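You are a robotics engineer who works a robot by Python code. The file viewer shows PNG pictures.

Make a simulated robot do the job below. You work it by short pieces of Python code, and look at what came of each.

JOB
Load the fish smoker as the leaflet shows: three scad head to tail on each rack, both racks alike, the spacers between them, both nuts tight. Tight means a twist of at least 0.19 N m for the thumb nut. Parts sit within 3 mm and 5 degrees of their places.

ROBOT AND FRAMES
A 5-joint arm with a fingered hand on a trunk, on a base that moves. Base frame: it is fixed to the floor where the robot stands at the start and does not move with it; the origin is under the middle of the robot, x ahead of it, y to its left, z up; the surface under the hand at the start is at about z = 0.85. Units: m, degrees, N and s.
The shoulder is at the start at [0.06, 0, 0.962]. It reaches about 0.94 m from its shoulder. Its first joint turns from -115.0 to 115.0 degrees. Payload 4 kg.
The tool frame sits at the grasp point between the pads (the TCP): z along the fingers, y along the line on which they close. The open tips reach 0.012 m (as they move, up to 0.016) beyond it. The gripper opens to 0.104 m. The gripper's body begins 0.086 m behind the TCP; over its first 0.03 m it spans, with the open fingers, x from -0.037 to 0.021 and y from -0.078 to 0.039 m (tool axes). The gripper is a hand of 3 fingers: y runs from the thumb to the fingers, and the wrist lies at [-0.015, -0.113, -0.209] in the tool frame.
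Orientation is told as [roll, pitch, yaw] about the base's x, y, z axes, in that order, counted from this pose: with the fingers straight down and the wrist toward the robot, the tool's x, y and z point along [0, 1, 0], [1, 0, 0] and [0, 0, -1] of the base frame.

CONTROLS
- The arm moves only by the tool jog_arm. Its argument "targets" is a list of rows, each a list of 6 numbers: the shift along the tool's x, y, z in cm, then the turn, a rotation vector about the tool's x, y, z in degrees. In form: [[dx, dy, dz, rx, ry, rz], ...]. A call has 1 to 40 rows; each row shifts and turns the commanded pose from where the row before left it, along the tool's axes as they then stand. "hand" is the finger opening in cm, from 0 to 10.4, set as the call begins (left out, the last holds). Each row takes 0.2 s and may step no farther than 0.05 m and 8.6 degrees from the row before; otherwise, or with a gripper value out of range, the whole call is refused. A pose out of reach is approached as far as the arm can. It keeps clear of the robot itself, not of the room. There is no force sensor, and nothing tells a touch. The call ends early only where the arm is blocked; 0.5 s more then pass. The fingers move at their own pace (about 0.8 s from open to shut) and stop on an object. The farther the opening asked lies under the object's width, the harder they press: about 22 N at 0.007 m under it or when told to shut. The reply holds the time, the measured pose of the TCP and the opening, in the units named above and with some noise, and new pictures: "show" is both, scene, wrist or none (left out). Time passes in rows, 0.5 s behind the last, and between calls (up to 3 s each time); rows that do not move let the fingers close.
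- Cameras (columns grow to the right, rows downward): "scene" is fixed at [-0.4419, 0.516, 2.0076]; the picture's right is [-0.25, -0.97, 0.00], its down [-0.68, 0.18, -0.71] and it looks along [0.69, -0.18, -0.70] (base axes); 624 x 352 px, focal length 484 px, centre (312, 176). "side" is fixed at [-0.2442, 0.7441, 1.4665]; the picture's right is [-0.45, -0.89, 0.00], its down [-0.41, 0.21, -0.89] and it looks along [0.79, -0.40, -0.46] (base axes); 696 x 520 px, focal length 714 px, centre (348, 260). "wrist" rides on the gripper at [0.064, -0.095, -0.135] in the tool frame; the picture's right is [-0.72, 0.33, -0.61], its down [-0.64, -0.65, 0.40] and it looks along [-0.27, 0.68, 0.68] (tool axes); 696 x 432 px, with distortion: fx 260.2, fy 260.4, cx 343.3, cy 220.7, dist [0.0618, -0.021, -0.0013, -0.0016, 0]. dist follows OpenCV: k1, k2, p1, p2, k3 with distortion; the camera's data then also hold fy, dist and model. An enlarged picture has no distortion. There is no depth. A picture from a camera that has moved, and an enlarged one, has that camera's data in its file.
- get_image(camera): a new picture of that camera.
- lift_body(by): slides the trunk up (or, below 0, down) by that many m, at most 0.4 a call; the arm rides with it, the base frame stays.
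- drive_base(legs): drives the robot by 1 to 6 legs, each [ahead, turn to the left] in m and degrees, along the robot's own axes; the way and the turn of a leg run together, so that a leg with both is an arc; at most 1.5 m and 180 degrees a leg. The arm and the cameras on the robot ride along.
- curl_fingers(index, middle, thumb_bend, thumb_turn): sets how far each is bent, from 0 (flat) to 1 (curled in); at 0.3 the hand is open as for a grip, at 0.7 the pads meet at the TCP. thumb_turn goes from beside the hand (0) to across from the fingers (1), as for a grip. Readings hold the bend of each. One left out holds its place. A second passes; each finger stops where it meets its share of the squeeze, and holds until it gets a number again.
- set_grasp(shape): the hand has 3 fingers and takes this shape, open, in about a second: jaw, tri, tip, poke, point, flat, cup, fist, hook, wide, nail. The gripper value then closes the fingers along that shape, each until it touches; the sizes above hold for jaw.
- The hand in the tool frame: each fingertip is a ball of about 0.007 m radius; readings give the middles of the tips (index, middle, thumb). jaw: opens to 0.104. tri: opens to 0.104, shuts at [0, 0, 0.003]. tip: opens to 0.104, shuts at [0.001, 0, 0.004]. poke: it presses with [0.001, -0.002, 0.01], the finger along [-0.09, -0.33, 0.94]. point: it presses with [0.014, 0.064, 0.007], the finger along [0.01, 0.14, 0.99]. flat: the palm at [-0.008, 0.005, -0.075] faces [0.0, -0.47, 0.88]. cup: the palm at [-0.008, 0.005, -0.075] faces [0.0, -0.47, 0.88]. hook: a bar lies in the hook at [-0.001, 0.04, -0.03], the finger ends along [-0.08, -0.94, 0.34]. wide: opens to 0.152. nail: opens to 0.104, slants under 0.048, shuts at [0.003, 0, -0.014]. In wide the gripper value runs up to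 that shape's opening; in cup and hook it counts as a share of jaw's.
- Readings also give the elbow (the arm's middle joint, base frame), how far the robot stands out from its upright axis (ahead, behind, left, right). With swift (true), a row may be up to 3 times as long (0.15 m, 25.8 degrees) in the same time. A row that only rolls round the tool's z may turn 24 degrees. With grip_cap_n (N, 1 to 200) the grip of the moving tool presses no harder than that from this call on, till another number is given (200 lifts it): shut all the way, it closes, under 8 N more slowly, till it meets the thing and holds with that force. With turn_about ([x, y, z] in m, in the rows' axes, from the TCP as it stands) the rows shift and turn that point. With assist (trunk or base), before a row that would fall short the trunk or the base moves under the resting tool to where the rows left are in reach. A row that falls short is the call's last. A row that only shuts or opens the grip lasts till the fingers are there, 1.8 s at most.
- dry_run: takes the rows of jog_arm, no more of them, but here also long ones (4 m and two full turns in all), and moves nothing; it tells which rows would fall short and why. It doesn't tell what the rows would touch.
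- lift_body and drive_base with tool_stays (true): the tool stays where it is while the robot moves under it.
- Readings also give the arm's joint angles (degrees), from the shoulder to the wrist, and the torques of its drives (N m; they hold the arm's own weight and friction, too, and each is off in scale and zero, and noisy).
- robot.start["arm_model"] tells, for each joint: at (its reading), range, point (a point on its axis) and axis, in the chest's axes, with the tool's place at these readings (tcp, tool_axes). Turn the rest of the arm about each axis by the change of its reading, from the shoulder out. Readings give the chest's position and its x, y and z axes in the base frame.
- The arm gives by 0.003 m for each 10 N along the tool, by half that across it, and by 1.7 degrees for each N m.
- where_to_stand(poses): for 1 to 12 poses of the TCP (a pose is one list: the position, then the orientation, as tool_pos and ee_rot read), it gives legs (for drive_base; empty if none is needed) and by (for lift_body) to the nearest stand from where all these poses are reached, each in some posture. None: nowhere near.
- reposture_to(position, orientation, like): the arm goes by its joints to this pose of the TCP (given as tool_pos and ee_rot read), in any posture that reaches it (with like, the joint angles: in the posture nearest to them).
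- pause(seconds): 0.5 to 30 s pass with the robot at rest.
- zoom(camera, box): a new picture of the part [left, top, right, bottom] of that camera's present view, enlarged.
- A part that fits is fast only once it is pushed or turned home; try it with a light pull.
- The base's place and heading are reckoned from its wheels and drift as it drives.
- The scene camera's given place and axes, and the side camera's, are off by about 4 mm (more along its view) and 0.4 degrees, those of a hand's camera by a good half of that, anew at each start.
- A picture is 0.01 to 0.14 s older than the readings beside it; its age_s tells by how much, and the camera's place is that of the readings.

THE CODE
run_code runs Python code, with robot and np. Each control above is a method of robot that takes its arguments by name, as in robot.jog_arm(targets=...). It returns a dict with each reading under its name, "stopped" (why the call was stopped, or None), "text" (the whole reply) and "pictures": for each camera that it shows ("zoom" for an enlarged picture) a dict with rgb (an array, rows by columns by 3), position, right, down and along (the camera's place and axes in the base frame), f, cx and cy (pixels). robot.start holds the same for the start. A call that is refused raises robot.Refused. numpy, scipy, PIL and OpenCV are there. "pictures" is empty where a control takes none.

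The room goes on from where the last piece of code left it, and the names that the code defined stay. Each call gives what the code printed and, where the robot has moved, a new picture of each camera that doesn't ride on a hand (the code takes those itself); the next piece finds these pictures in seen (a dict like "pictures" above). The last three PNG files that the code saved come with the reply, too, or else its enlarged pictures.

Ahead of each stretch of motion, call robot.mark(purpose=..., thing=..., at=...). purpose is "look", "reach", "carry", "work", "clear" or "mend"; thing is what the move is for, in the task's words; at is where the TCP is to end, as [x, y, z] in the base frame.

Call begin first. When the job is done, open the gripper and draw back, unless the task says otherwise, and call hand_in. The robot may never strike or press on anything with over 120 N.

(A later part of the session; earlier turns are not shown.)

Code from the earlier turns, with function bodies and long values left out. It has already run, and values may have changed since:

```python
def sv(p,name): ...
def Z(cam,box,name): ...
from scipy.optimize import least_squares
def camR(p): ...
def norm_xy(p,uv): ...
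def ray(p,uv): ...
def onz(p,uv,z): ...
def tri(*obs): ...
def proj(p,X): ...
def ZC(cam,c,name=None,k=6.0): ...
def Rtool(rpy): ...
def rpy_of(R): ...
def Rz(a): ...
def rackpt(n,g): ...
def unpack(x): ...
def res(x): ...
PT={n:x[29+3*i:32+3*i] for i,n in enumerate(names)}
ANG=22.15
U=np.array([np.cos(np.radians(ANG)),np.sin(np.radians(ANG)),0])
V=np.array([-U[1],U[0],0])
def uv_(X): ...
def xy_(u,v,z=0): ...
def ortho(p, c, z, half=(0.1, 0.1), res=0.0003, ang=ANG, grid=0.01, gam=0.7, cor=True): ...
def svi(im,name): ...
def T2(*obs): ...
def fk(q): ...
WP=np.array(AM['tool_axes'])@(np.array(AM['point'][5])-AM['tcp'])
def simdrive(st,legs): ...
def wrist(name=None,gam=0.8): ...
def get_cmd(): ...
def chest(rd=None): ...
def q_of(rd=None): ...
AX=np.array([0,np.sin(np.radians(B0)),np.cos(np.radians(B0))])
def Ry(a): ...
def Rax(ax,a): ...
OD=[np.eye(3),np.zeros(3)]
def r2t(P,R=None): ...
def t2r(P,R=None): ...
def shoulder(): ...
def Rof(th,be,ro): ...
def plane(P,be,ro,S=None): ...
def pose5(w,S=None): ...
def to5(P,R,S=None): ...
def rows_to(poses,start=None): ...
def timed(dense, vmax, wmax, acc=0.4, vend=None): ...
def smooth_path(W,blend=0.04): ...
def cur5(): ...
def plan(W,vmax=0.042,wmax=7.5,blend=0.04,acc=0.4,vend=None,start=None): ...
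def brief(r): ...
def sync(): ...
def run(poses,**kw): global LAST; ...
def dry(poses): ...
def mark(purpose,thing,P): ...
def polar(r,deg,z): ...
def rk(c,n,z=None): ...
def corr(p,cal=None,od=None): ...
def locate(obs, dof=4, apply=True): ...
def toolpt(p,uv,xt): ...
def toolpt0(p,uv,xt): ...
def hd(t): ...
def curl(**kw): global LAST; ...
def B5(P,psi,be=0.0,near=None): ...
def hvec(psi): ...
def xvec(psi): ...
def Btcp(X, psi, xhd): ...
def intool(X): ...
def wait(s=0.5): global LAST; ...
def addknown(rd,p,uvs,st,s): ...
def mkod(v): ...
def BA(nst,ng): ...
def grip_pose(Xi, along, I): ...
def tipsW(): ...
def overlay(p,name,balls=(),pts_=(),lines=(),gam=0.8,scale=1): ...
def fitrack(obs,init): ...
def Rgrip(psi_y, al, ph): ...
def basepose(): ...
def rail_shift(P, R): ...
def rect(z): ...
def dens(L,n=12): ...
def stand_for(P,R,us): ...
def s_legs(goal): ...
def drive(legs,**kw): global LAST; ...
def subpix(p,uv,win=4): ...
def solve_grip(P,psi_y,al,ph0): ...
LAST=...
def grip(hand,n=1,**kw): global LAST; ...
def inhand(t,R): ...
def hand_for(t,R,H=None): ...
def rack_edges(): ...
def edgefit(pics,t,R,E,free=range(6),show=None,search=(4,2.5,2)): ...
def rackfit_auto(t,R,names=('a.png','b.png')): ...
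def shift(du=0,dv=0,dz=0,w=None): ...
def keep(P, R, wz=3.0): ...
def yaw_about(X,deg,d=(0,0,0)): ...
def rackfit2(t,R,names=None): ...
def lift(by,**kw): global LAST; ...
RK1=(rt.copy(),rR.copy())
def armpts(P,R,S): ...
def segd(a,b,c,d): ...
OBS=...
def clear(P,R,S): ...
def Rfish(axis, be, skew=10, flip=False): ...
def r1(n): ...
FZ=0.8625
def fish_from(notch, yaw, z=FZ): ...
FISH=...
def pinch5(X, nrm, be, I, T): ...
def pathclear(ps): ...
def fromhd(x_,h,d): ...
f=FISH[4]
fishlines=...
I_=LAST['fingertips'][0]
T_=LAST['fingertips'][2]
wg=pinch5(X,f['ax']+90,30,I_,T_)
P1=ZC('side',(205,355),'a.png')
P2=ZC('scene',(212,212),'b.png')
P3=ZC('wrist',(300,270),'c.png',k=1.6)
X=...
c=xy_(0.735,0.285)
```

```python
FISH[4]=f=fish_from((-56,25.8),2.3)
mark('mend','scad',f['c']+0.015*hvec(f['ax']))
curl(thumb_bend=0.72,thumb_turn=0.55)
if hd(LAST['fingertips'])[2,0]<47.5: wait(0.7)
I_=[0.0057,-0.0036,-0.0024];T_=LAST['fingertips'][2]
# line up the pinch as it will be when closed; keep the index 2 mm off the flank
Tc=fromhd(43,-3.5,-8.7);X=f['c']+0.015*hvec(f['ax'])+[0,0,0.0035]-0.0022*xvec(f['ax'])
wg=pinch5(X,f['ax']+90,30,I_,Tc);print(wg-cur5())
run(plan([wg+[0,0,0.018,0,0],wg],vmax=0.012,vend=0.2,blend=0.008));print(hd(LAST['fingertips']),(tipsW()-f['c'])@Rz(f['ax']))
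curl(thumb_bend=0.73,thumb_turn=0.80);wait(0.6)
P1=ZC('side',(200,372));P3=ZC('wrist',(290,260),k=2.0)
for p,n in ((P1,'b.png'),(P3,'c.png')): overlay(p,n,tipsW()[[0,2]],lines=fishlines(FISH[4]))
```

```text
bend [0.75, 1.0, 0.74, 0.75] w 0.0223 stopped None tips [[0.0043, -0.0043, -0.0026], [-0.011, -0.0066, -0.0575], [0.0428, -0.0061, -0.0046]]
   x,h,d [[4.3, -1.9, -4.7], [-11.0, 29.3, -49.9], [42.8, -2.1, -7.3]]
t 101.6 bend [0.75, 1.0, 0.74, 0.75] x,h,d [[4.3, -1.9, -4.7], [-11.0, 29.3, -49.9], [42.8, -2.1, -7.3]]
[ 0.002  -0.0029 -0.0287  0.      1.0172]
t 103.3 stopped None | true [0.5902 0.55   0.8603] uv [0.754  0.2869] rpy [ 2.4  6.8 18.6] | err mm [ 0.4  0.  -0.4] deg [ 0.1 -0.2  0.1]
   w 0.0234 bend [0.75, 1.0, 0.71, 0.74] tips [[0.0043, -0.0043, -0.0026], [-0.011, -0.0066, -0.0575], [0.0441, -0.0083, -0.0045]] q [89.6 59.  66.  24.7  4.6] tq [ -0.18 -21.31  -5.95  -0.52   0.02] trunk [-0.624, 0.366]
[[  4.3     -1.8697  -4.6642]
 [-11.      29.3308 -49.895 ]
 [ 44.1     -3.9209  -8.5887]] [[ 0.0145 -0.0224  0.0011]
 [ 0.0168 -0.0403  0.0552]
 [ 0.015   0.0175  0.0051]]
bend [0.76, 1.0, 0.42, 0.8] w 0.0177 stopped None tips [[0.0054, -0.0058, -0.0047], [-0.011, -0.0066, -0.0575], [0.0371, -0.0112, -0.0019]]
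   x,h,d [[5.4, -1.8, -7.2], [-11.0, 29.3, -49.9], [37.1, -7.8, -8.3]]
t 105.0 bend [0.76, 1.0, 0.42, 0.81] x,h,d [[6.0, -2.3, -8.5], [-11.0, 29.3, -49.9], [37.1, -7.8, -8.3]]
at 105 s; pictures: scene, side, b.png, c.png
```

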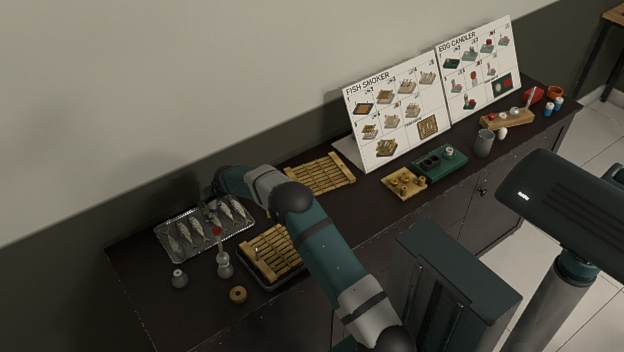

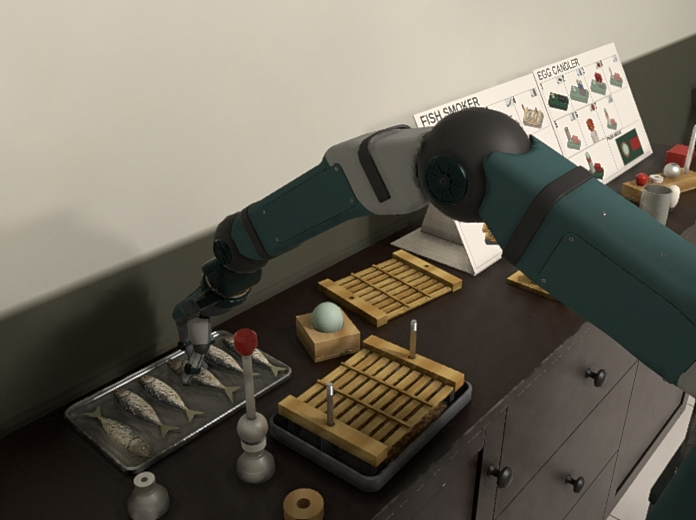

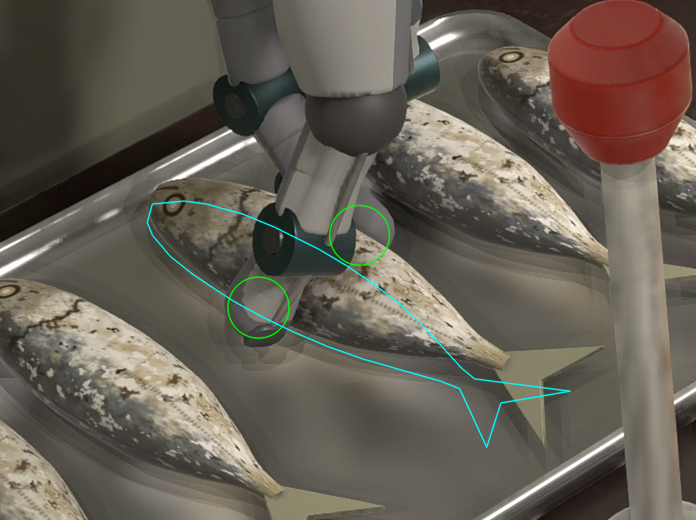

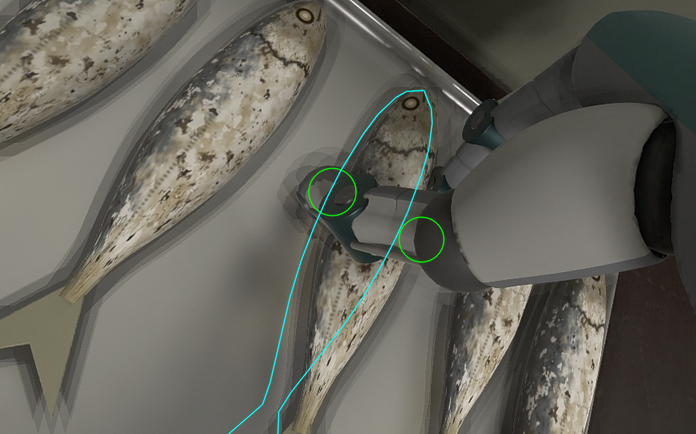

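```python
run(plan([cur5()+[0,0,0.014,0,0]],vmax=0.006,acc=0.3));print(hd(LAST['fingertips']))
P1=ZC('side',(200,365),'a.png');P2=ZC('scene',(212,212),'b.png');P3=ZC('wrist',(300,290),'c.png',k=1.55)
```

```text
t 106.7 stopped None | true [0.5897 0.5502 0.8727] uv [0.7536 0.2872] rpy [ 2.3  6.8 18.7] | err mm [-0.1  0.2 -2. ] deg [ 0.  -0.3  0.2]
   w 0.0134 bend [0.75, 1.0, 0.7, 0.8] tips [[0.0048, -0.0037, -0.0031], [-0.011, -0.0066, -0.0575], [0.034, -0.0081, -0.0016]] q [89.6 57.5 66.5 25.7  4.5] tq [  0.48 -21.18  -5.95  -0.37   0.11] trunk [-0.624, 0.366]
[[  4.8     -1.0896  -4.7024]
 [-11.      29.3308 -49.895 ]
 [ 34.      -5.5064  -6.1522]]
at 107 s; pictures: scene, side, a.png, b.png, c.png
```

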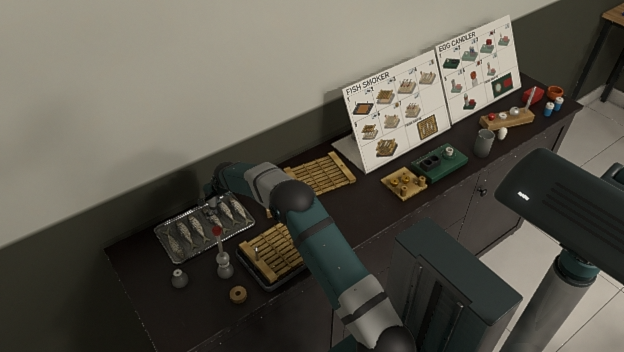

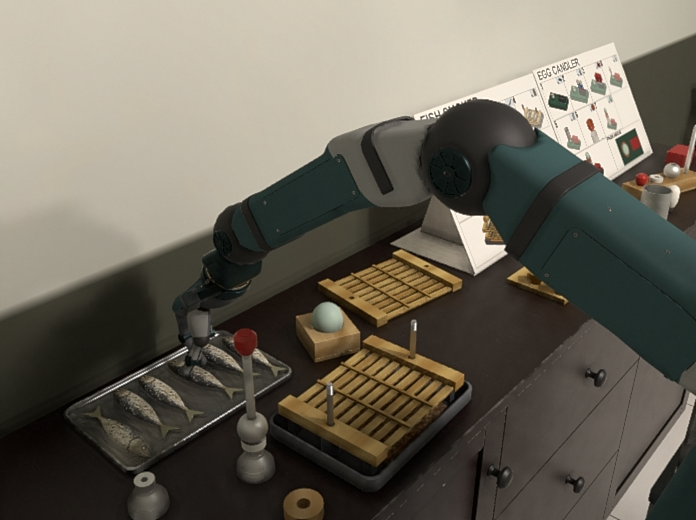

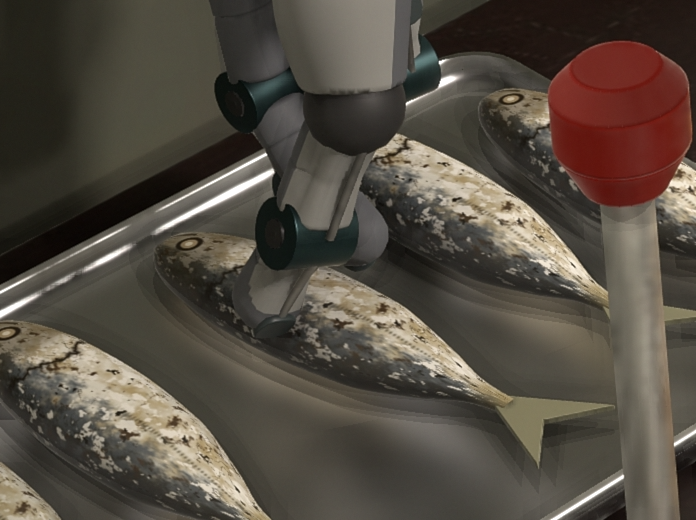

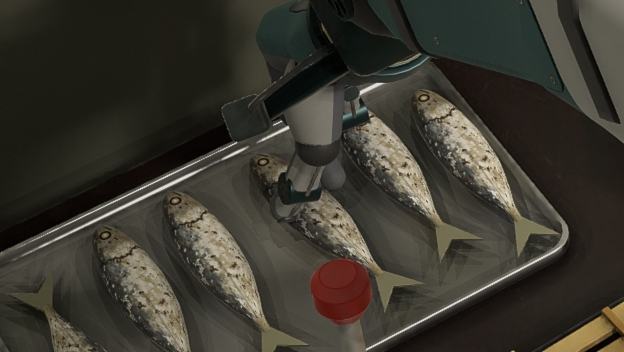

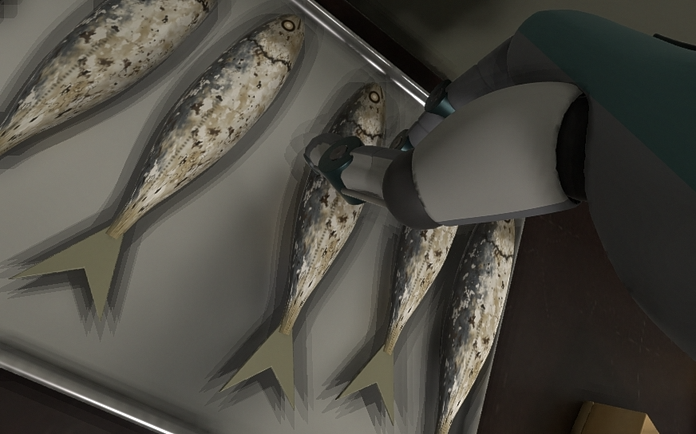

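```python
mark('mend','scad',cur5()+[0,0,0.06,0,0])
w=cur5();w[2]+=0.06;w[3]=37
run(plan([w],vmax=0.03),grip_cap_n=200)
curl(index=0.57,middle=0.71,thumb_bend=0.62,thumb_turn=0.82);wait(0.8);print(np.array(LAST['fingertips'])*1000)
c=xy_(0.735,0.315);svi(ortho(ZC('side',(200,380)),c,FZ,(0.085,0.06),0.00025,grid=0.01),'a.png');svi(ortho(ZC('scene',(212,212)),c,FZ,(0.085,0.06),0.00025,grid=0.01),'b.png')
P1=ZC('side',(195,315),'c.png')
```

```text
t 108.2 stopped None | true [0.5913 0.5506 0.9339] uv [0.7553 0.2871] rpy [ 2.8  0.  18.6] | err mm [ 1.5  0.7 -0.8] deg [ 0.  -0.1  0.1]
   w 0.0134 bend [0.75, 1.0, 0.69, 0.79] tips [[0.0048, -0.0037, -0.0031], [-0.011, -0.0066, -0.0575], [0.0329, -0.0081, -0.0018]] q [89.6 49.  74.3 19.6  4.7] tq [ -0.15 -19.25  -6.01  -0.55   0.02] trunk [-0.624, 0.366]
bend [0.57, 0.86, 0.63, 0.87] w 0.0334 stopped None tips [[0.0063, 0.0244, 0.0042], [-0.0087, -0.0051, -0.0342], [0.0228, -0.0206, 0.0016]]
   x,h,d [[6.3, 17.0, 18.0], [-8.7, 16.5, -30.4], [22.8, -17.4, -11.1]]
t 110.2 bend [0.56, 0.82, 0.63, 0.87] x,h,d [[6.3, 17.0, 18.0], [-8.8, 9.8, -23.5], [22.8, -17.4, -11.1]]
[[  6.3  24.4   4.2]
 [ -8.8  -6.3 -24.7]
 [ 22.8 -20.6   1.6]]
at 110 s; pictures: scene, side, a.png, b.png, c.png
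```

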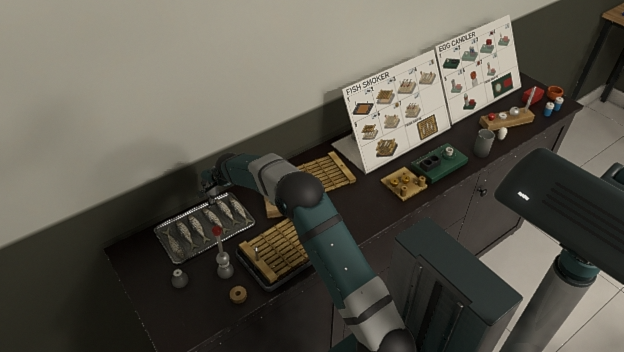

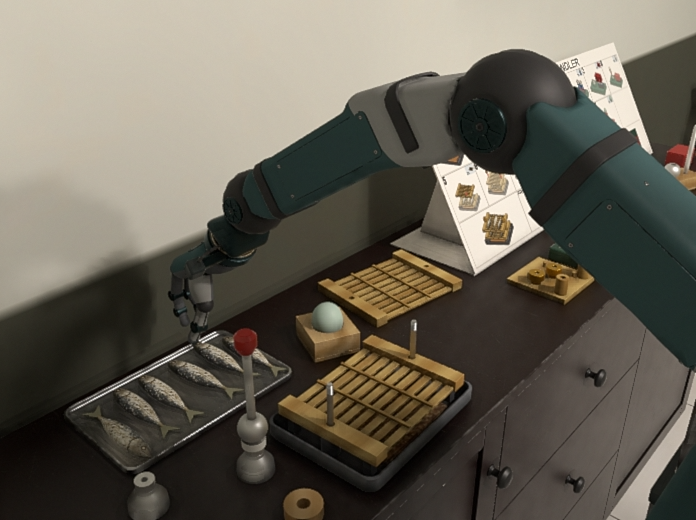

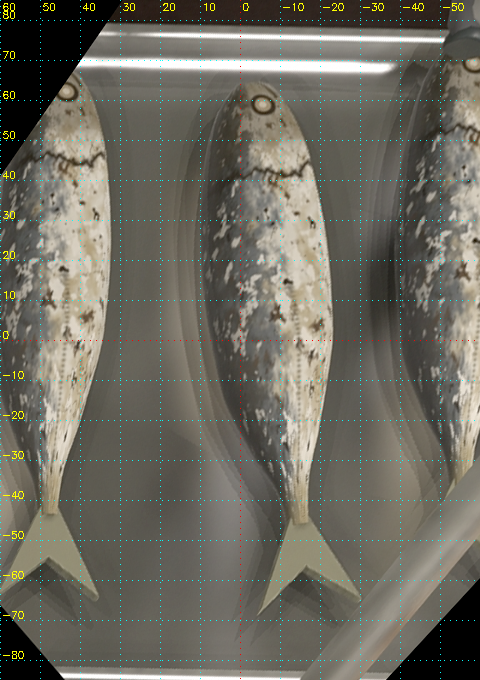

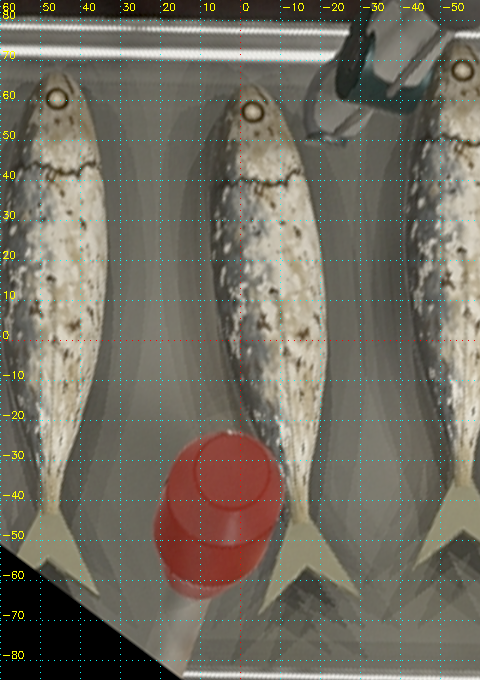

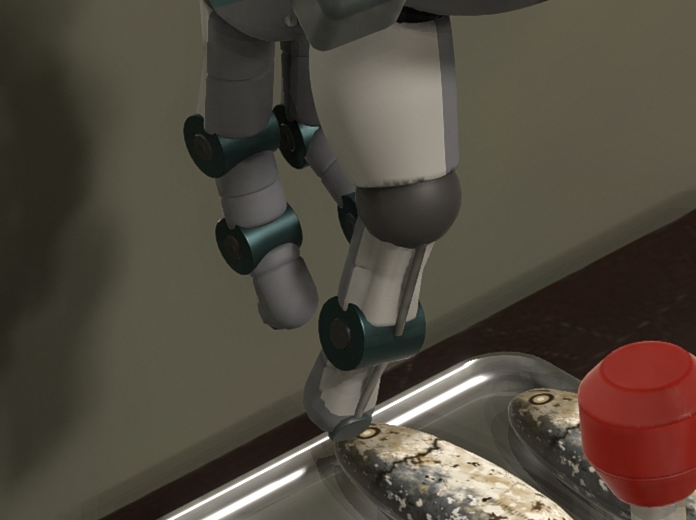

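```python
FISH[4]=f=fish_from((-56.7,13.3),7.5)
curl(middle=0.71,thumb_bend=0.668,thumb_turn=0.752)
def tripodR(tips,ax,dT=0.003,dIM=0.0,flip=False):
    # hand orientation: middle->index along the fish (toward ax), the thumb dT higher than the two fingers
    I,M,T=np.array(tips);t=(I-M)/np.linalg.norm(I-M);n=(T-M)-((T-M)@t)*t;L=np.linalg.norm(n);n/=L;Fh=np.array([t,n,np.cross(t,n)]).T
    Rf=Rz(ax)@Ry(-np.degrees(dIM/np.linalg.norm(I-M)))@Rax([1,0,0],np.degrees(np.arcsin(dT/L)))
    return Rf@Fh.T
TP0=np.array([LAST['fingertips'][0],[-0.010,0.0045,0.0025],[0.031,-0.0125,-0.001]])
for dT in (0.002,0.003,0.004,0.005):
    R=tripodR(TP0,f['ax'],dT);P=f['c']+0.015*hvec(f['ax'])-R@[0.0145,0.001,0.002];a=R@AX;s,D=rail_shift(P,R);S=shoulder()+s*hvec(basepose()[2])
    print(dT,'plane rel fish',(np.degrees(np.arctan2(a[1],a[0]))-f['ax']).round(1),'w5',to5(P,R,S)[3:].round(1),'shift',round(s,3),clear(P,R,S))
    for nm,X,ax in (('f3',FISH[3]['c']+0.015*U,FISH[3]['ax']),('f2',xy_(0.752,0.40,FZ),ANG-1.5),('f5',FISH[5]['c']+0.015*U,FISH[5]['ax']),('mid',RK1[0]+[0,0,0.016]+0.015*U,24.77),('Lflip',RK1[0]+[0,0,0.016]-0.015*U+0.05*V,204.77),('Rflip',RK1[0]+[0,0,0.016]-0.015*U-0.05*V,204.77)):
        if dT==0.004:
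            R=tripodR(TP0,ax,dT);P=X-R@[0.0145,0.001,0.002];s,D=rail_shift(P,R);S=shoulder()+s*hvec(basepose()[2]);print('    ',nm,round(s,3),to5(P,R,S)[3:].round(1),clear(P,R,S))
```

```text
bend [0.56, 0.75, 0.67, 0.81] w 0.0328 stopped None tips [[0.0063, 0.0244, 0.0042], [-0.0098, -0.0021, -0.0074], [0.0313, -0.0168, 0.0014]]
   x,h,d [[6.3, 17.0, 18.0], [-9.8, 2.8, -7.2], [31.3, -14.3, -9.0]]
0.002 plane rel fish -39.3 w5 [41.9 -0.1] shift 0.439 (-0.008, 'fore', 'pinhead', 'D', 0.678, 'q6', 31)
0.003 plane rel fish -38.1 w5 [41.1  1.5] shift 0.419 (-0.005, 'fore', 'pinhead', 'D', 0.67, 'q6', 29)
0.004 plane rel fish -36.8 w5 [40.3  3.2] shift 0.398 (-0.003, 'fore', 'pinhead', 'D', 0.663, 'q6', 28)
     f3 0.602 [40.3  3.2] unreachable
     f2 0.649 [40.3  3.2] unreachable
     f5 0.48 [40.3  3.2] unreachable
     mid 0.224 [40.3  3.2] (0.038, 'palm', 'rodR', 'D', 0.435, 'q6', -2)
     Lflip 0.33 [ -40.3 -176.8] (0.005, 'palm', 'rodL', 'D', 0.695, 'q6', 124)
     Rflip 0.23 [ -40.3 -176.8] (-0.005, 'thumb', 'rodR', 'D', 0.696, 'q6', 125)
0.005 plane rel fish -35.5 w5 [39.5  4.9] shift 0.377 (0.001, 'fore', 'pinhead', 'D', 0.655, 'q6', 27)
at 111 s; pictures: scene, side
```

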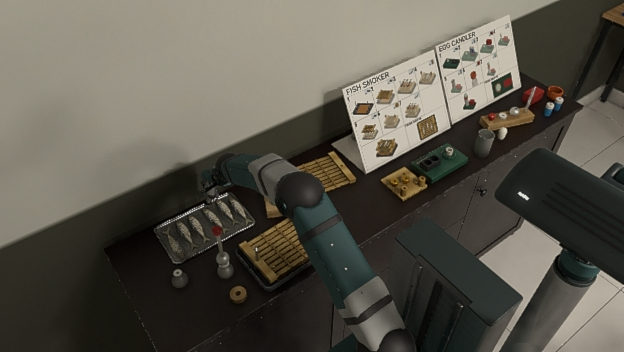

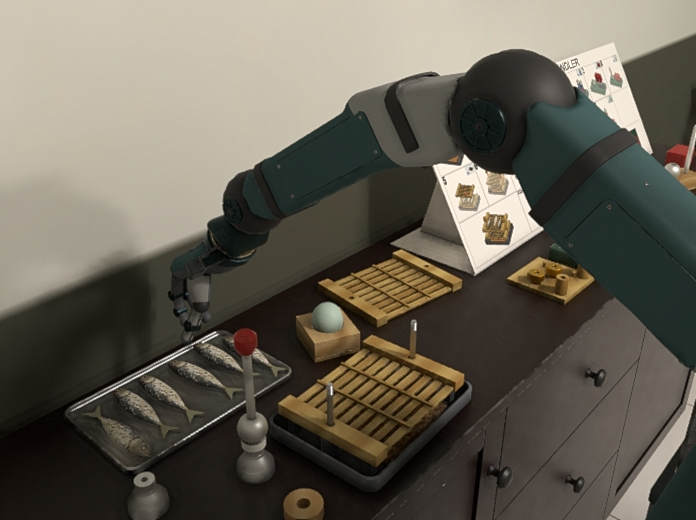

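```python
def clear(P,R,S):
    A=armpts(P,R,S)
    if A is None: return 'unreachable'
    E,Wp,D,q6=A;T=lambda v:P+R@np.array(v)
    caps={'upper':(S,E,0.05),'fore':(E,Wp,0.04),'wrist':(Wp,Wp,0.044),'flange':(Wp,Wp+0.08*R@AX,0.04),'palm':(Wp+0.1*R@AX,T([-0.003,0.015,-0.09]),0.027),'thumb':(T([0.008,-0.028,-0.092]),T([0.016,-0.03,-0.052]),0.015),'cam':(T([0.066,-0.1,-0.14]),T([0.068,-0.108,-0.15]),0.022),'bracket':(T([0.066,-0.1,-0.14]),Wp+0.06*R@AX,0.012)}
    m=min((segd(a,b,c,d)-r-r2,k,k2) for k,(a,b,r) in caps.items() for k2,(c,d,r2) in OBS.items())
    return round(float(m[0]),3),m[1],m[2],'D',round(float(D),3),'q6',round(float(q6))
def study(TP,dT,dIM,us=0.05,zs=1.2):
    TP=np.array(TP)/1000;I,M,T=TP;t=(I-M)/np.linalg.norm(I-M);foot=M+((T-M)@t)*t;mid=(foot+T)/2
    R=tripodR(TP,0,dT,dIM);a=R@AX;print(TP.ravel()*1000,'dT',dT,'dIM',dIM,'| theta',np.degrees(np.arctan2(a[1],a[0])).round(1),'spread',round(1000*np.linalg.norm(I-M),1),'thumb at',round(1000*(T-M)@t,1),'sep',round(1000*np.linalg.norm(T-foot),1))
    for nm,X,ax in (('f4',f['c']+0.015*U,f['ax']),('f3',FISH[3]['c']+0.015*U,FISH[3]['ax']),('f2',xy_(0.752,0.40,FZ),ANG-1.5),('f1',xy_(0.708,0.444,FZ),ANG),('f5',FISH[5]['c']+0.015*U,FISH[5]['ax']),('f6',FISH[6]['c']+0.015*U,FISH[6]['ax']),('Lflip',RK1[0]+[0,0,0.016]-0.015*U+0.05*V,204.77),('Rflip',RK1[0]+[0,0,0.016]-0.015*U-0.05*V,204.77)):
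        R=tripodR(TP,ax,dT,dIM);P=X-R@mid;vs=stand_for(P,R,us);S=xy_(us,vs,zs);print('    ',nm,round(vs,3),to5(P,R,S)[3:].round(1),clear(P,R,S))
study([[6,34,4],[-10,0.5,-1],[28,-8,-1]],0.003,-0.003)
study([[6,44,4],[-10,0.5,-1],[30,-4,-3]],0.003,-0.003)
study([[6,36,4],[-10,-3,-6],[29,-8,-1]],0.002,-0.005)
```

```text
[  6.   34.    4.  -10.    0.5  -1.   28.   -8.   -1. ] dT 0.003 dIM -0.003 | theta -21.0 spread 37.5 thumb at 8.6 sep 38.0
     f4 0.443 [38.7  6.1] (0.033, 'fore', 'pinhead', 'D', 0.605, 'q6', 9)
     f3 0.614 [38.7  6.1] (0.016, 'fore', 'pinhead', 'D', 0.638, 'q6', 16)
     f2 0.659 [38.7  6.1] (0.033, 'wrist', 'pinhead', 'D', 0.64, 'q6', 16)
     f1 0.665 [38.7  6.1] (0.039, 'flange', 'pinhead', 'D', 0.587, 'q6', 6)
     f5 0.496 [38.7  6.1] (0.05, 'fore', 'pinhead', 'D', 0.638, 'q6', 16)
     f6 0.48 [38.7  6.1] (0.071, 'palm', 'egg', 'D', 0.626, 'q6', 13)
     Lflip 0.432 [ -38.7 -173.9] (0.008, 'palm', 'rodL', 'D', 0.611, 'q6', 91)
     Rflip 0.332 [ -38.7 -173.9] (0.006, 'thumb', 'rodR', 'D', 0.611, 'q6', 91)
[  6.   44.    4.  -10.    0.5  -1.   30.   -4.   -3. ] dT 0.003 dIM -0.003 | theta -19.2 spread 46.6 thumb at 9.3 sep 39.2
     f4 0.422 [39.3  1.3] (0.034, 'fore', 'pinhead', 'D', 0.598, 'q6', 7)
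     f3 0.591 [39.3  1.3] (0.014, 'wrist', 'pinhead', 'D', 0.628, 'q6', 13)
     f2 0.635 [39.3  1.3] (0.03, 'wrist', 'pinhead', 'D', 0.63, 'q6', 13)
     f1 0.644 [39.3  1.3] (0.038, 'flange', 'pinhead', 'D', 0.578, 'q6', 4)
     f5 0.473 [39.3  1.3] (0.052, 'fore', 'pinhead', 'D', 0.629, 'q6', 13)
     f6 0.457 [39.3  1.3] (0.065, 'cam', 'pinhead', 'D', 0.616, 'q6', 11)
     Lflip 0.414 [ -39.3 -178.7] (0.011, 'palm', 'rodL', 'D', 0.608, 'q6', 91)
     Rflip 0.314 [ -39.3 -178.7] (0.008, 'thumb', 'rodR', 'D', 0.608, 'q6', 91)
[  6.  36.   4. -10.  -3.  -6.  29.  -8.  -1.] dT 0.002 dIM -0.005 | theta -13.1 spread 43.3 thumb at 11.1 sep 38.1
     f4 0.34 [41.4 13.4] (0.04, 'wrist', 'pinhead', 'D', 0.583, 'q6', 2)
     f3 0.504 [41.4 13.4] (-0.0, 'wrist', 'pinhead', 'D', 0.599, 'q6', 5)
     f2 0.548 [41.4 13.4] (0.008, 'wrist', 'pinhead', 'D', 0.601, 'q6', 5)
     f1 0.563 [41.4 13.4] (0.018, 'wrist', 'pinhead', 'D', 0.553, 'q6', -3)
     f5 0.386 [41.4 13.4] (0.065, 'fore', 'pinhead', 'D', 0.603, 'q6', 5)
     f6 0.371 [41.4 13.4] (0.061, 'palm', 'egg', 'D', 0.587, 'q6', 2)
     Lflip 0.37 [ -41.4 -166.6] (0.002, 'palm', 'rodL', 'D', 0.605, 'q6', 92)
     Rflip 0.27 [ -41.4 -166.6] (0.012, 'thumb', 'rodR', 'D', 0.605, 'q6', 92)
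at 111 s; pictures: none, as the robot has not moved
```

```python
mark('reach','scad',f['c']+0.015*hvec(f['ax']))
curl(index=0.495,middle=0.728,thumb_bend=0.71,thumb_turn=0.745)
lift(0.09)
TPn=np.array([[6,34,4],[-10,0.5,-1],[28,-8,-1]])/1000
def tri_mid(TP):
    I,M,T=np.array(TP);t=(I-M)/np.linalg.norm(I-M);foot=M+((T-M)@t)*t;return foot,t
def tri_pose(TP,X,ax,dT=0.003,dIM=-0.003,lat=0.0193):
    # X: point on the fish's axis across from the thumb, at the height the fingers' line shall have there
    R=tripodR(TP,ax,dT,dIM);foot,t=tri_mid(TP);return X-lat*xvec(ax)-R@foot,R
P,R=tri_pose(TPn,f['c']+0.011*hvec(f['ax']),f['ax']);s,D=rail_shift(P,R);print(s,D)
drive([[round(float(s),4),0]]);print(np.array(LAST['fingertips'])*1000)
WZ=ZC('wrist',(290,230),'a.png',k=1.35);overlay(WZ,'a.png',lines=sum([fishlines(FISH[k]) for k in FISH],[]),pts_=[PT['f1n'],PT['f2n'],PT['f1nose']])
```

```text
bend [0.49, 0.72, 0.71, 0.8] w 0.0344 stopped None tips [[0.0064, 0.0335, 0.0037], [-0.0108, 0.0016, 0.0009], [0.0316, -0.0085, -0.0003]]
   x,h,d [[6.4, 24.5, 23.1], [-10.8, 0.7, 1.7], [31.6, -6.6, -5.4]]
t 114.1 stopped None | true [0.5903 0.5499 1.0214] uv [0.7541 0.2867] rpy [ 2.8  0.1 18.6] | err mm [-0.7 -0.5 -1.6] deg [-0.  -0.   0.1]
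   w 0.0344 bend [0.49, 0.72, 0.71, 0.8] tips [[0.0064, 0.0335, 0.0037], [-0.0108, 0.0016, 0.0009], [0.0316, -0.0085, -0.0003]] q [89.6 49.1 74.4 19.5  4.7] tq [  0.22 -20.41  -6.06  -0.49   0.14] trunk [-0.714, 0.276]
0.1765216630681772 0.6063341959625232
stopped None
base uv [0.0425 0.3847] 89.7924192874641
t 116.2 stopped None | true [0.5233 0.7148 1.0225] uv [0.7542 0.4648] rpy [ 2.8  0.1 18.7] | err mm [-0.6 -0.4 -0. ] deg [-0.   0.   0.1]
   w 0.0345 bend [0.49, 0.72, 0.71, 0.8] tips [[0.0064, 0.0335, 0.0037], [-0.0108, 0.0016, 0.0009], [0.0316, -0.0085, -0.0003]] q [89.6 49.1 74.4 19.6  4.7] tq [  0.23 -19.78  -6.8   -0.58   0.05] trunk [-0.714, 0.276]
[[  6.4  33.5   3.7]
 [-10.8   1.6   0.9]
 [ 31.6  -8.5  -0.3]]
at 116 s; pictures: scene, side, a.png
```

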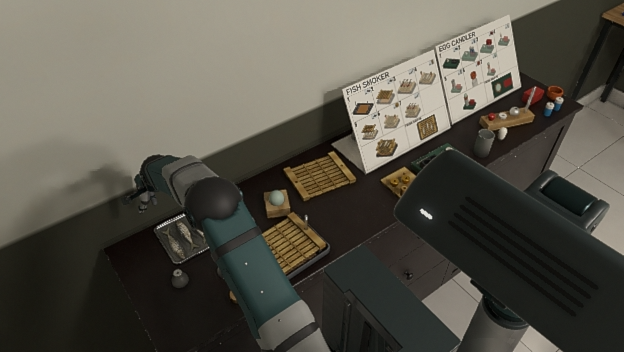

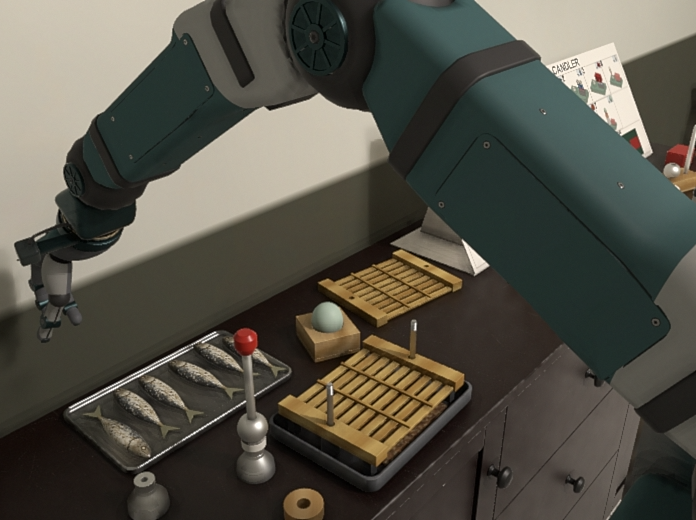

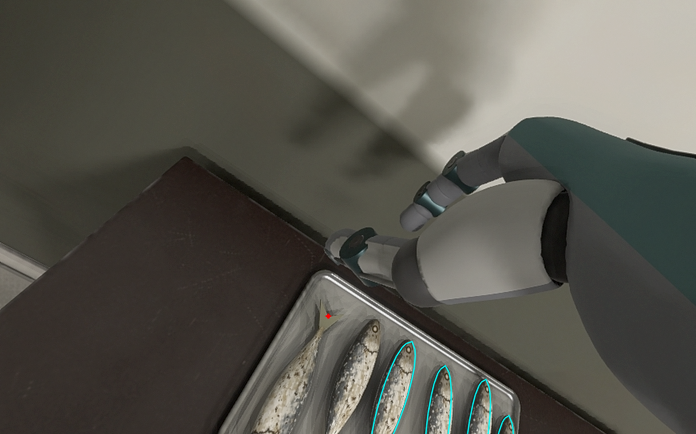

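```python
def tri5(TP,X,ax,dIM=-0.003,lat=0.0193,near=None):
    # reachable pose from this stand: the thumb's height is left free
    S=shoulder()
    def g(v):
        P,R=tri_pose(TP,X,ax,v[0]/1000,dIM,lat);a=R@AX;d=P+R@WP-S;return [100*(a[0]*d[1]-a[1]*d[0])]
    dT=least_squares(g,[3.0]).x[0];P,R=tri_pose(TP,X,ax,dT/1000,dIM,lat);w=to5(P,R)
    if near is not None: w[4]+=360*np.round((near-w[4])/360)
    print('thumb higher by',dT.round(1),'w5',w.round(4));return w
curl(thumb_bend=0.705,thumb_turn=0.72)
TPg=np.array(LAST['fingertips']);Xg=f['c']+0.011*hvec(f['ax'])
wg=tri5(TPg,Xg-[0,0,0.0005],f['ax'],lat=0.0213)
ps=plan([wg+[0,0.02,0.09,0,0],wg+[0,0,0.032,0,0]],blend=0.05,vend=0.25);pathclear(ps)
KEEP=[]
if dry(ps):
    run(ps,grip_cap_n=8);print(np.array(LAST['fingertips'])*1000,(tipsW()-f['c'])@Rz(f['ax'])*1000)
    P1=ZC('side',(200,358));P3=ZC('wrist',(310,290),k=1.7);KEEP.append((LAST,P1,P3,[OD[0].copy(),OD[1].copy()]))
    for p,n in ((P1,'a.png'),(P3,'c.png')): overlay(p,n,tipsW(),lines=sum([fishlines(FISH[k]) for k in FISH],[]))
```

```text
bend [0.49, 0.72, 0.72, 0.77] w 0.0379 stopped None tips [[0.0064, 0.0335, 0.0037], [-0.0108, 0.0016, 0.0009], [0.0351, -0.0107, -0.0002]]
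   x,h,d [[6.4, 24.5, 23.1], [-10.8, 0.7, 1.7], [35.1, -8.4, -6.6]]
thumb higher by 6.8 w5 [ 0.5735  0.552   0.8649 34.1547  9.2758]
clearance (0.067, 'wrist', 'pinhead', 'D', 0.614, 'q6', 19) max D 0.614 q6 19 25
9 rows: every row is in reach
t 119.2 stopped None | true [0.5739 0.5536 0.8977] uv [0.7403 0.2963] rpy [5.1 3.4 0.9] | err mm [0.5 1.6 0.8] deg [-0.1  0.2 -0.1]
   w 0.0379 bend [0.49, 0.72, 0.72, 0.77] tips [[0.0064, 0.0335, 0.0037], [-0.0108, 0.0016, 0.0009], [0.0351, -0.0107, -0.0002]] q [103.5  63.2  68.9  14.    9.4] tq [  0.17 -21.76  -5.83  -0.6    0.1 ] trunk [-0.714, 0.276]
[[  6.4  33.5   3.7]
 [-10.8   1.6   0.9]
 [ 35.1 -10.7  -0.2]] [[ 37.5746 -20.183   30.1023]
 [  1.3618 -20.1295  33.2519]
 [ 12.8233  25.6218  39.1481]]
at 119 s; pictures: scene, side, a.png, c.png
```

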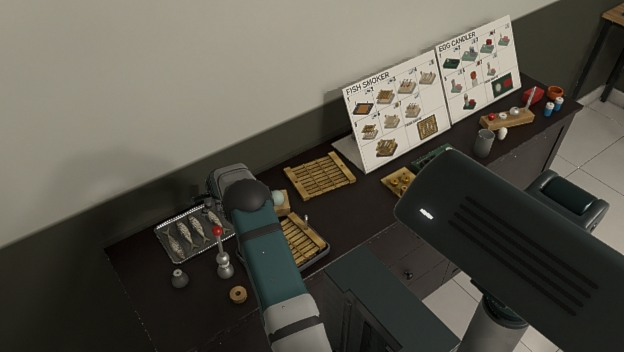

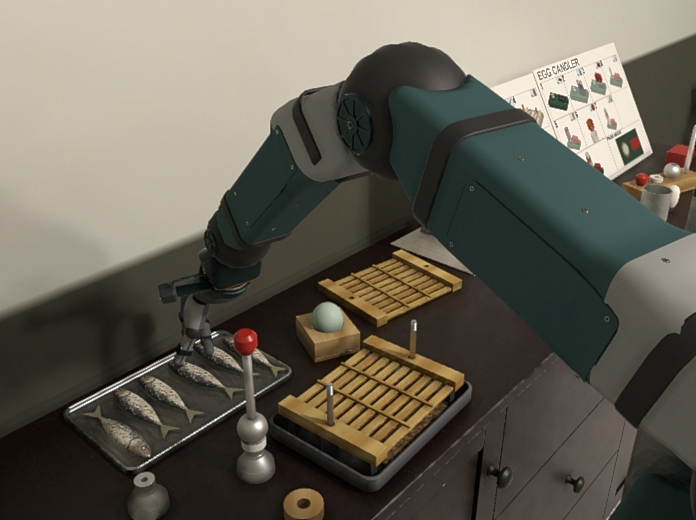

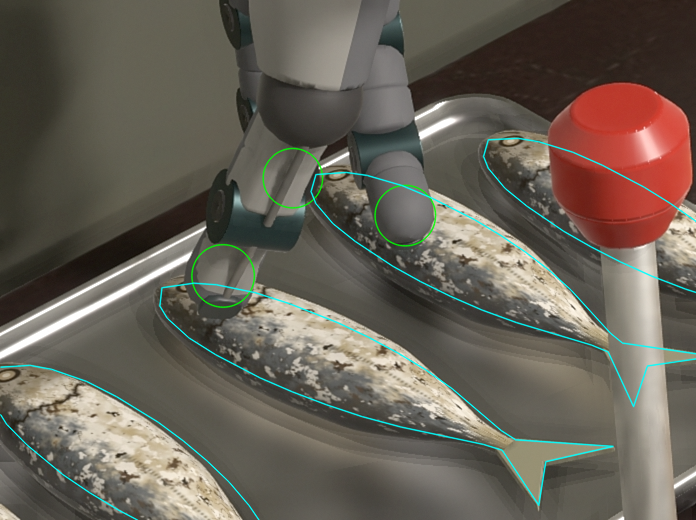

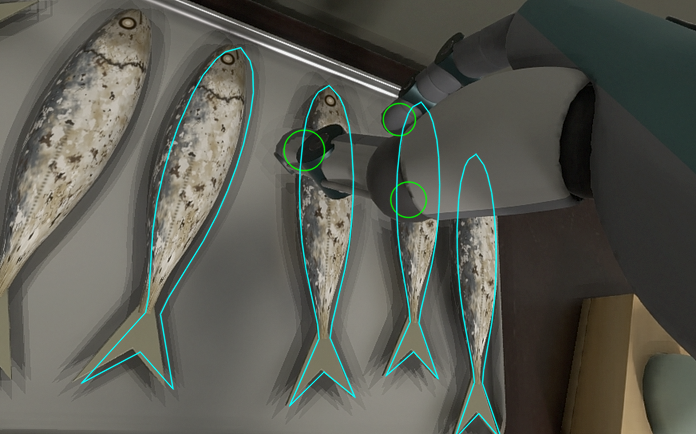

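```python
curl(middle=0.745)
TPg=np.array(LAST['fingertips']);wg=tri5(TPg,Xg-[0,0,0.0005],f['ax'],lat=0.0215)
ps=plan([wg+[0,0,0.018,0,0],wg],vmax=0.011,vend=0.2,blend=0.008);pathclear(ps)
run(ps);print(np.array(LAST['fingertips'])*1000,(tipsW()-f['c'])@Rz(f['ax'])*1000)
P1=ZC('side',(205,372));P3=ZC('wrist',(310,290),k=1.7)
for p,n in ((P1,'a.png'),(P3,'c.png')): overlay(p,n,tipsW(),lines=sum([fishlines(FISH[k]) for k in FISH],[]))
```

```text
bend [0.49, 0.74, 0.72, 0.77] w 0.0379 stopped None tips [[0.0064, 0.0335, 0.0037], [-0.0096, -0.0009, -0.0033], [0.0351, -0.0107, -0.0002]]
   x,h,d [[6.4, 24.5, 23.1], [-9.6, 1.3, -3.2], [35.1, -8.4, -6.6]]
thumb higher by -0.5 w5 [ 0.576   0.5512  0.8602 42.1491  5.0571]
clearance (0.021, 'wrist', 'pinhead', 'D', 0.599, 'q6', 4) max D 0.611 q6 4 18
t 122.0 stopped None | true [0.5744 0.5523 0.8619] uv [0.7402 0.295 ] rpy [ 3.6 -4.9  4.3] | err mm [-1.6  1.1  1.7] deg [ 0.2  0.1 -0.1]
   w 0.0392 bend [0.49, 0.74, 0.7, 0.76] tips [[0.0064, 0.0335, 0.0037], [-0.0096, -0.0009, -0.0033], [0.0358, -0.0114, -0.0016]] q [103.4  65.7  74.1  -1.9   5.3] tq [ -0.39 -18.35  -4.58  -0.16   0.04] trunk [-0.714, 0.276]
[[  6.4  33.5   3.7]
 [ -9.6  -0.9  -3.3]
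 [ 35.8 -11.4  -1.6]] [[ 38.2177 -19.834   -1.0173]
 [ -0.243  -19.757    2.004 ]
 [  9.6729  25.8051   2.2569]]
at 122 s; pictures: scene, side, a.png, c.png
```

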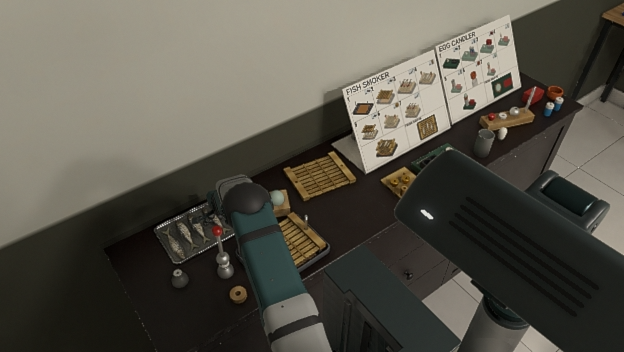

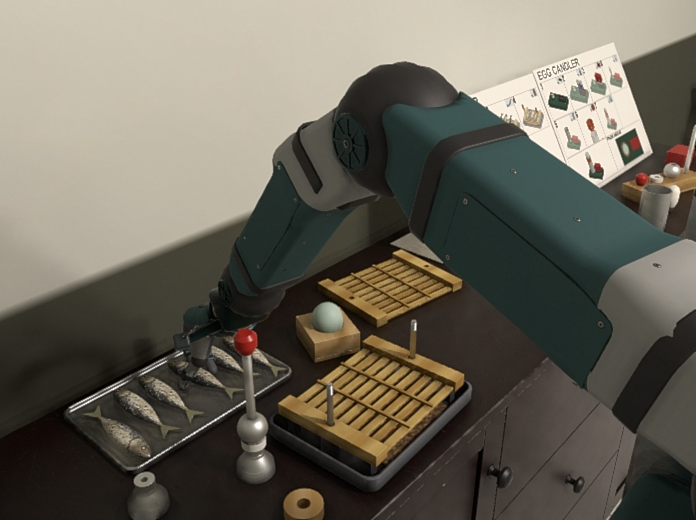

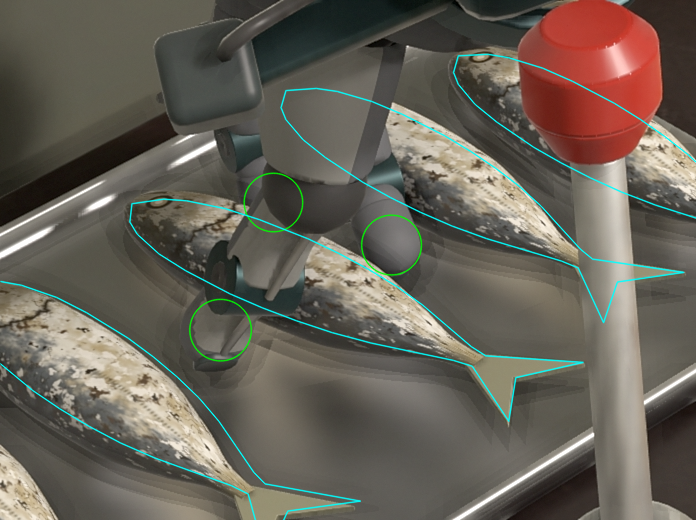

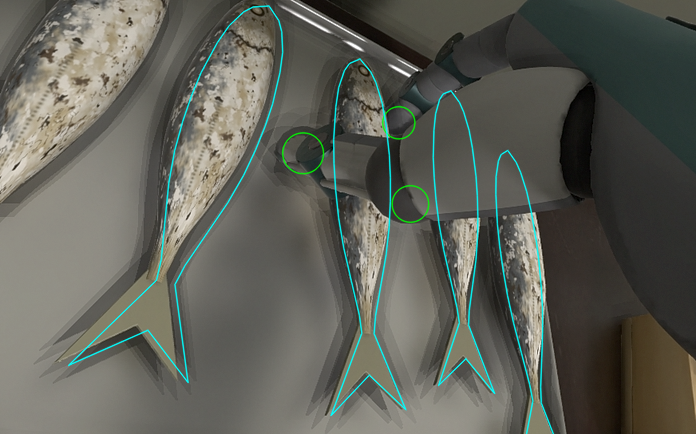

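```python
curl(thumb_bend=0.725,thumb_turn=0.85);print(np.array(LAST['fingertips'])*1000)
P1=ZC('side',(205,372));overlay(P1,'a.png',tipsW(),lines=fishlines(FISH[4]))
mark('carry','scad',RK1[0]+[0,0,0.016])
run(plan([cur5()+[0,0,0.022,0,0]],vmax=0.008,acc=0.3));print(np.array(LAST['fingertips'])*1000)
P1=ZC('side',(205,362),'b.png');P3=ZC('wrist',(310,290),'c.png',k=1.7)
```

```text
bend [0.49, 0.75, 0.75, 0.82] w 0.032 stopped None tips [[0.0064, 0.0335, 0.0037], [-0.0101, -0.0019, -0.0039], [0.0288, -0.0073, -0.0007]]
   x,h,d [[6.4, 24.5, 23.1], [-10.1, 0.8, -4.3], [28.8, -5.4, -5.0]]
[[  6.4  33.5   3.7]
 [-10.1  -1.9  -3.9]
 [ 28.8  -7.3  -0.7]]
t 124.8 stopped None | true [0.5754 0.5513 0.8818] uv [0.7408 0.2937] rpy [ 3.4 -4.8  4.3] | err mm [-0.6  0.1 -0.4] deg [-0.   0.2 -0.2]
   w 0.0319 bend [0.51, 0.75, 0.66, 0.86] tips [[0.0055, 0.032, 0.004], [-0.011, -0.004, -0.0063], [0.0244, -0.0105, 0.0013]] q [103.5  63.1  75.5  -0.6   5.1] tq [  0.1  -21.11  -5.22  -0.57   0.08] trunk [-0.714, 0.276]
[[  5.5  32.    4. ]
 [-11.   -4.   -6.3]
 [ 24.4 -10.5   1.3]]
at 125 s; pictures: scene, side, a.png, b.png, c.png
```

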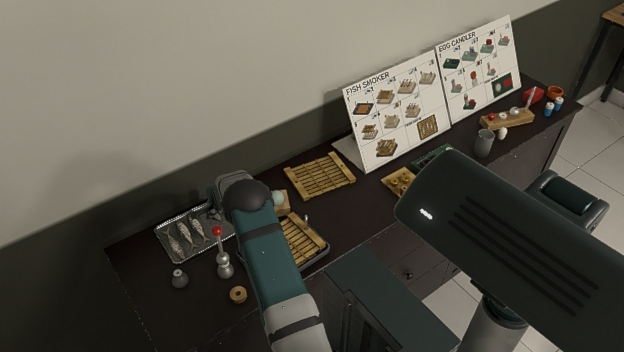

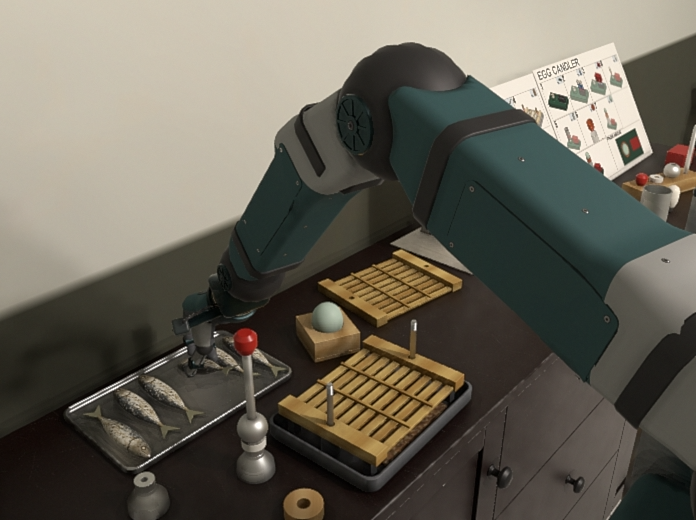

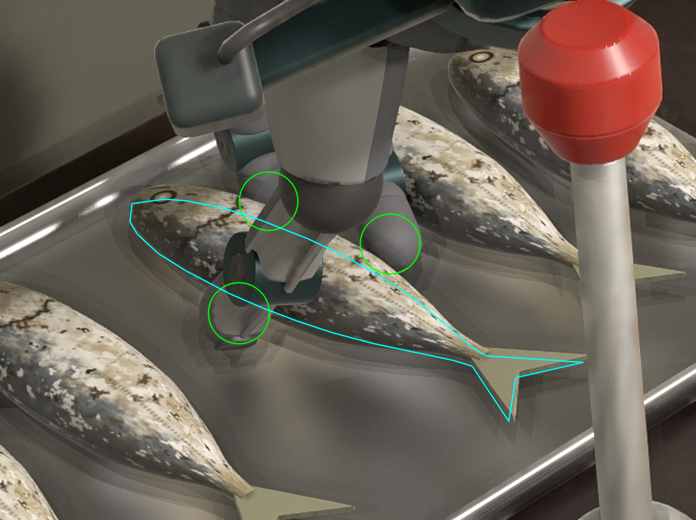

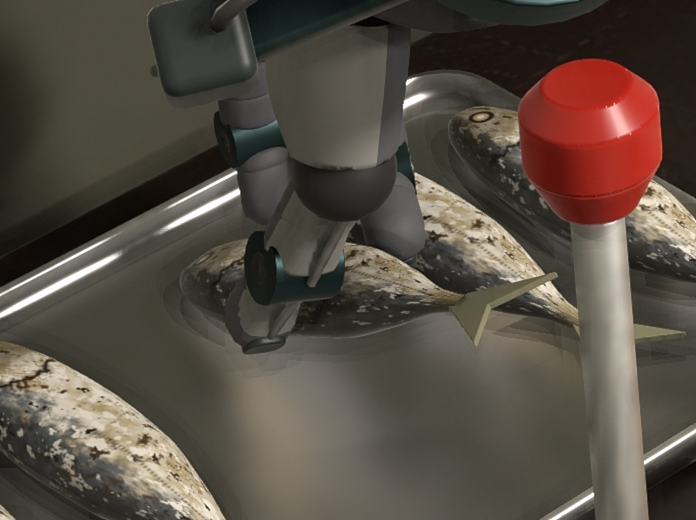

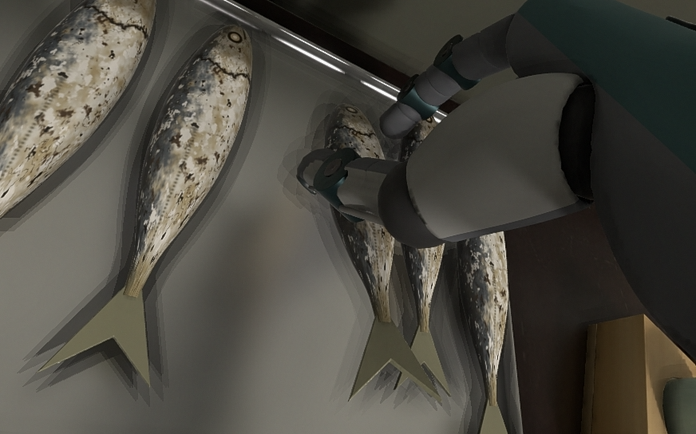

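```python
FM={'nose':(0.065,0,0),'tl':(-0.065,0.0125,0),'tr':(-0.065,-0.0125,0),'notch':(-0.056,0,0),'ped':(-0.045,0,0),'eye':(0.0535,0.001,0.0055)}
def fitfish(obs,f0,lvl=None):
    def mk(v): return v[:3],Rz(v[3])@Ry(v[4])@Rax([1,0,0],v[5])
    def g(v):
        t,R=mk(v);r=np.concatenate([proj(corr(p),t+R@FM[n])[0]-uv for n,p,uv in obs])
        if lvl is not None: r=np.r_[r,(v[2]-lvl)*3000,v[4],v[5]]
        return r
    s=least_squares(g,np.r_[f0['c'],f0['ax'],0,0],x_scale='jac');t,R=mk(s.x)
    print('fish uv',uv_(t),'yaw',(s.x[3]-ANG).round(1),'nose-down',s.x[4].round(1),'left-up',s.x[5].round(1),'res',s.fun.round(1));return t,R
ft_,fR=fitfish([('tr',P1,(557,274)),('tl',P1,(477,346)),('notch',P1,(491,304)),('ped',P1,(456,303)),('tl',P3,(349,400)),('tr',P3,(447,403)),('notch',P3,(394,360)),('ped',P3,(385,321)),('nose',P3,(344,104))],f)
print((tipsW()-ft_)@fR*1000)
```

```text
fish uv [0.7325 0.3018 0.8804] yaw 1.9 nose-down 19.9 left-up -10.8 res [-2.2 -2.5  1.3 -3.1  0.6 -0.1  5.1 -2.8  1.   0.7 -8.1 -4.8 -4.   2.7 -1.8  2.3  1.2 -0.7]
[[ 37.7826 -16.2617  11.3457]
 [ -2.2065 -18.4376   2.9508]
 [  5.8729  17.2994   6.2301]]
at 125 s; pictures: none, as the robot has not moved
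```

```python
wait(1.5);print(np.array(LAST['fingertips'])*1000)
P1b=ZC('side',(205,362),'b.png');P3b=ZC('wrist',(310,290),'c.png',k=1.7)
Z('side',[180,345,245,385],'a.png')
```

```text
t 126.3 bend [0.51, 0.75, 0.66, 0.86] x,h,d [[5.5, 23.2, 22.5], [-11.0, 0.6, -7.4], [24.4, -9.2, -5.3]]
[[  5.5  32.    4. ]
 [-11.   -4.   -6.3]
 [ 24.4 -10.5   1.3]]
at 126 s; pictures: scene, side, b.png, c.png, a.png
```

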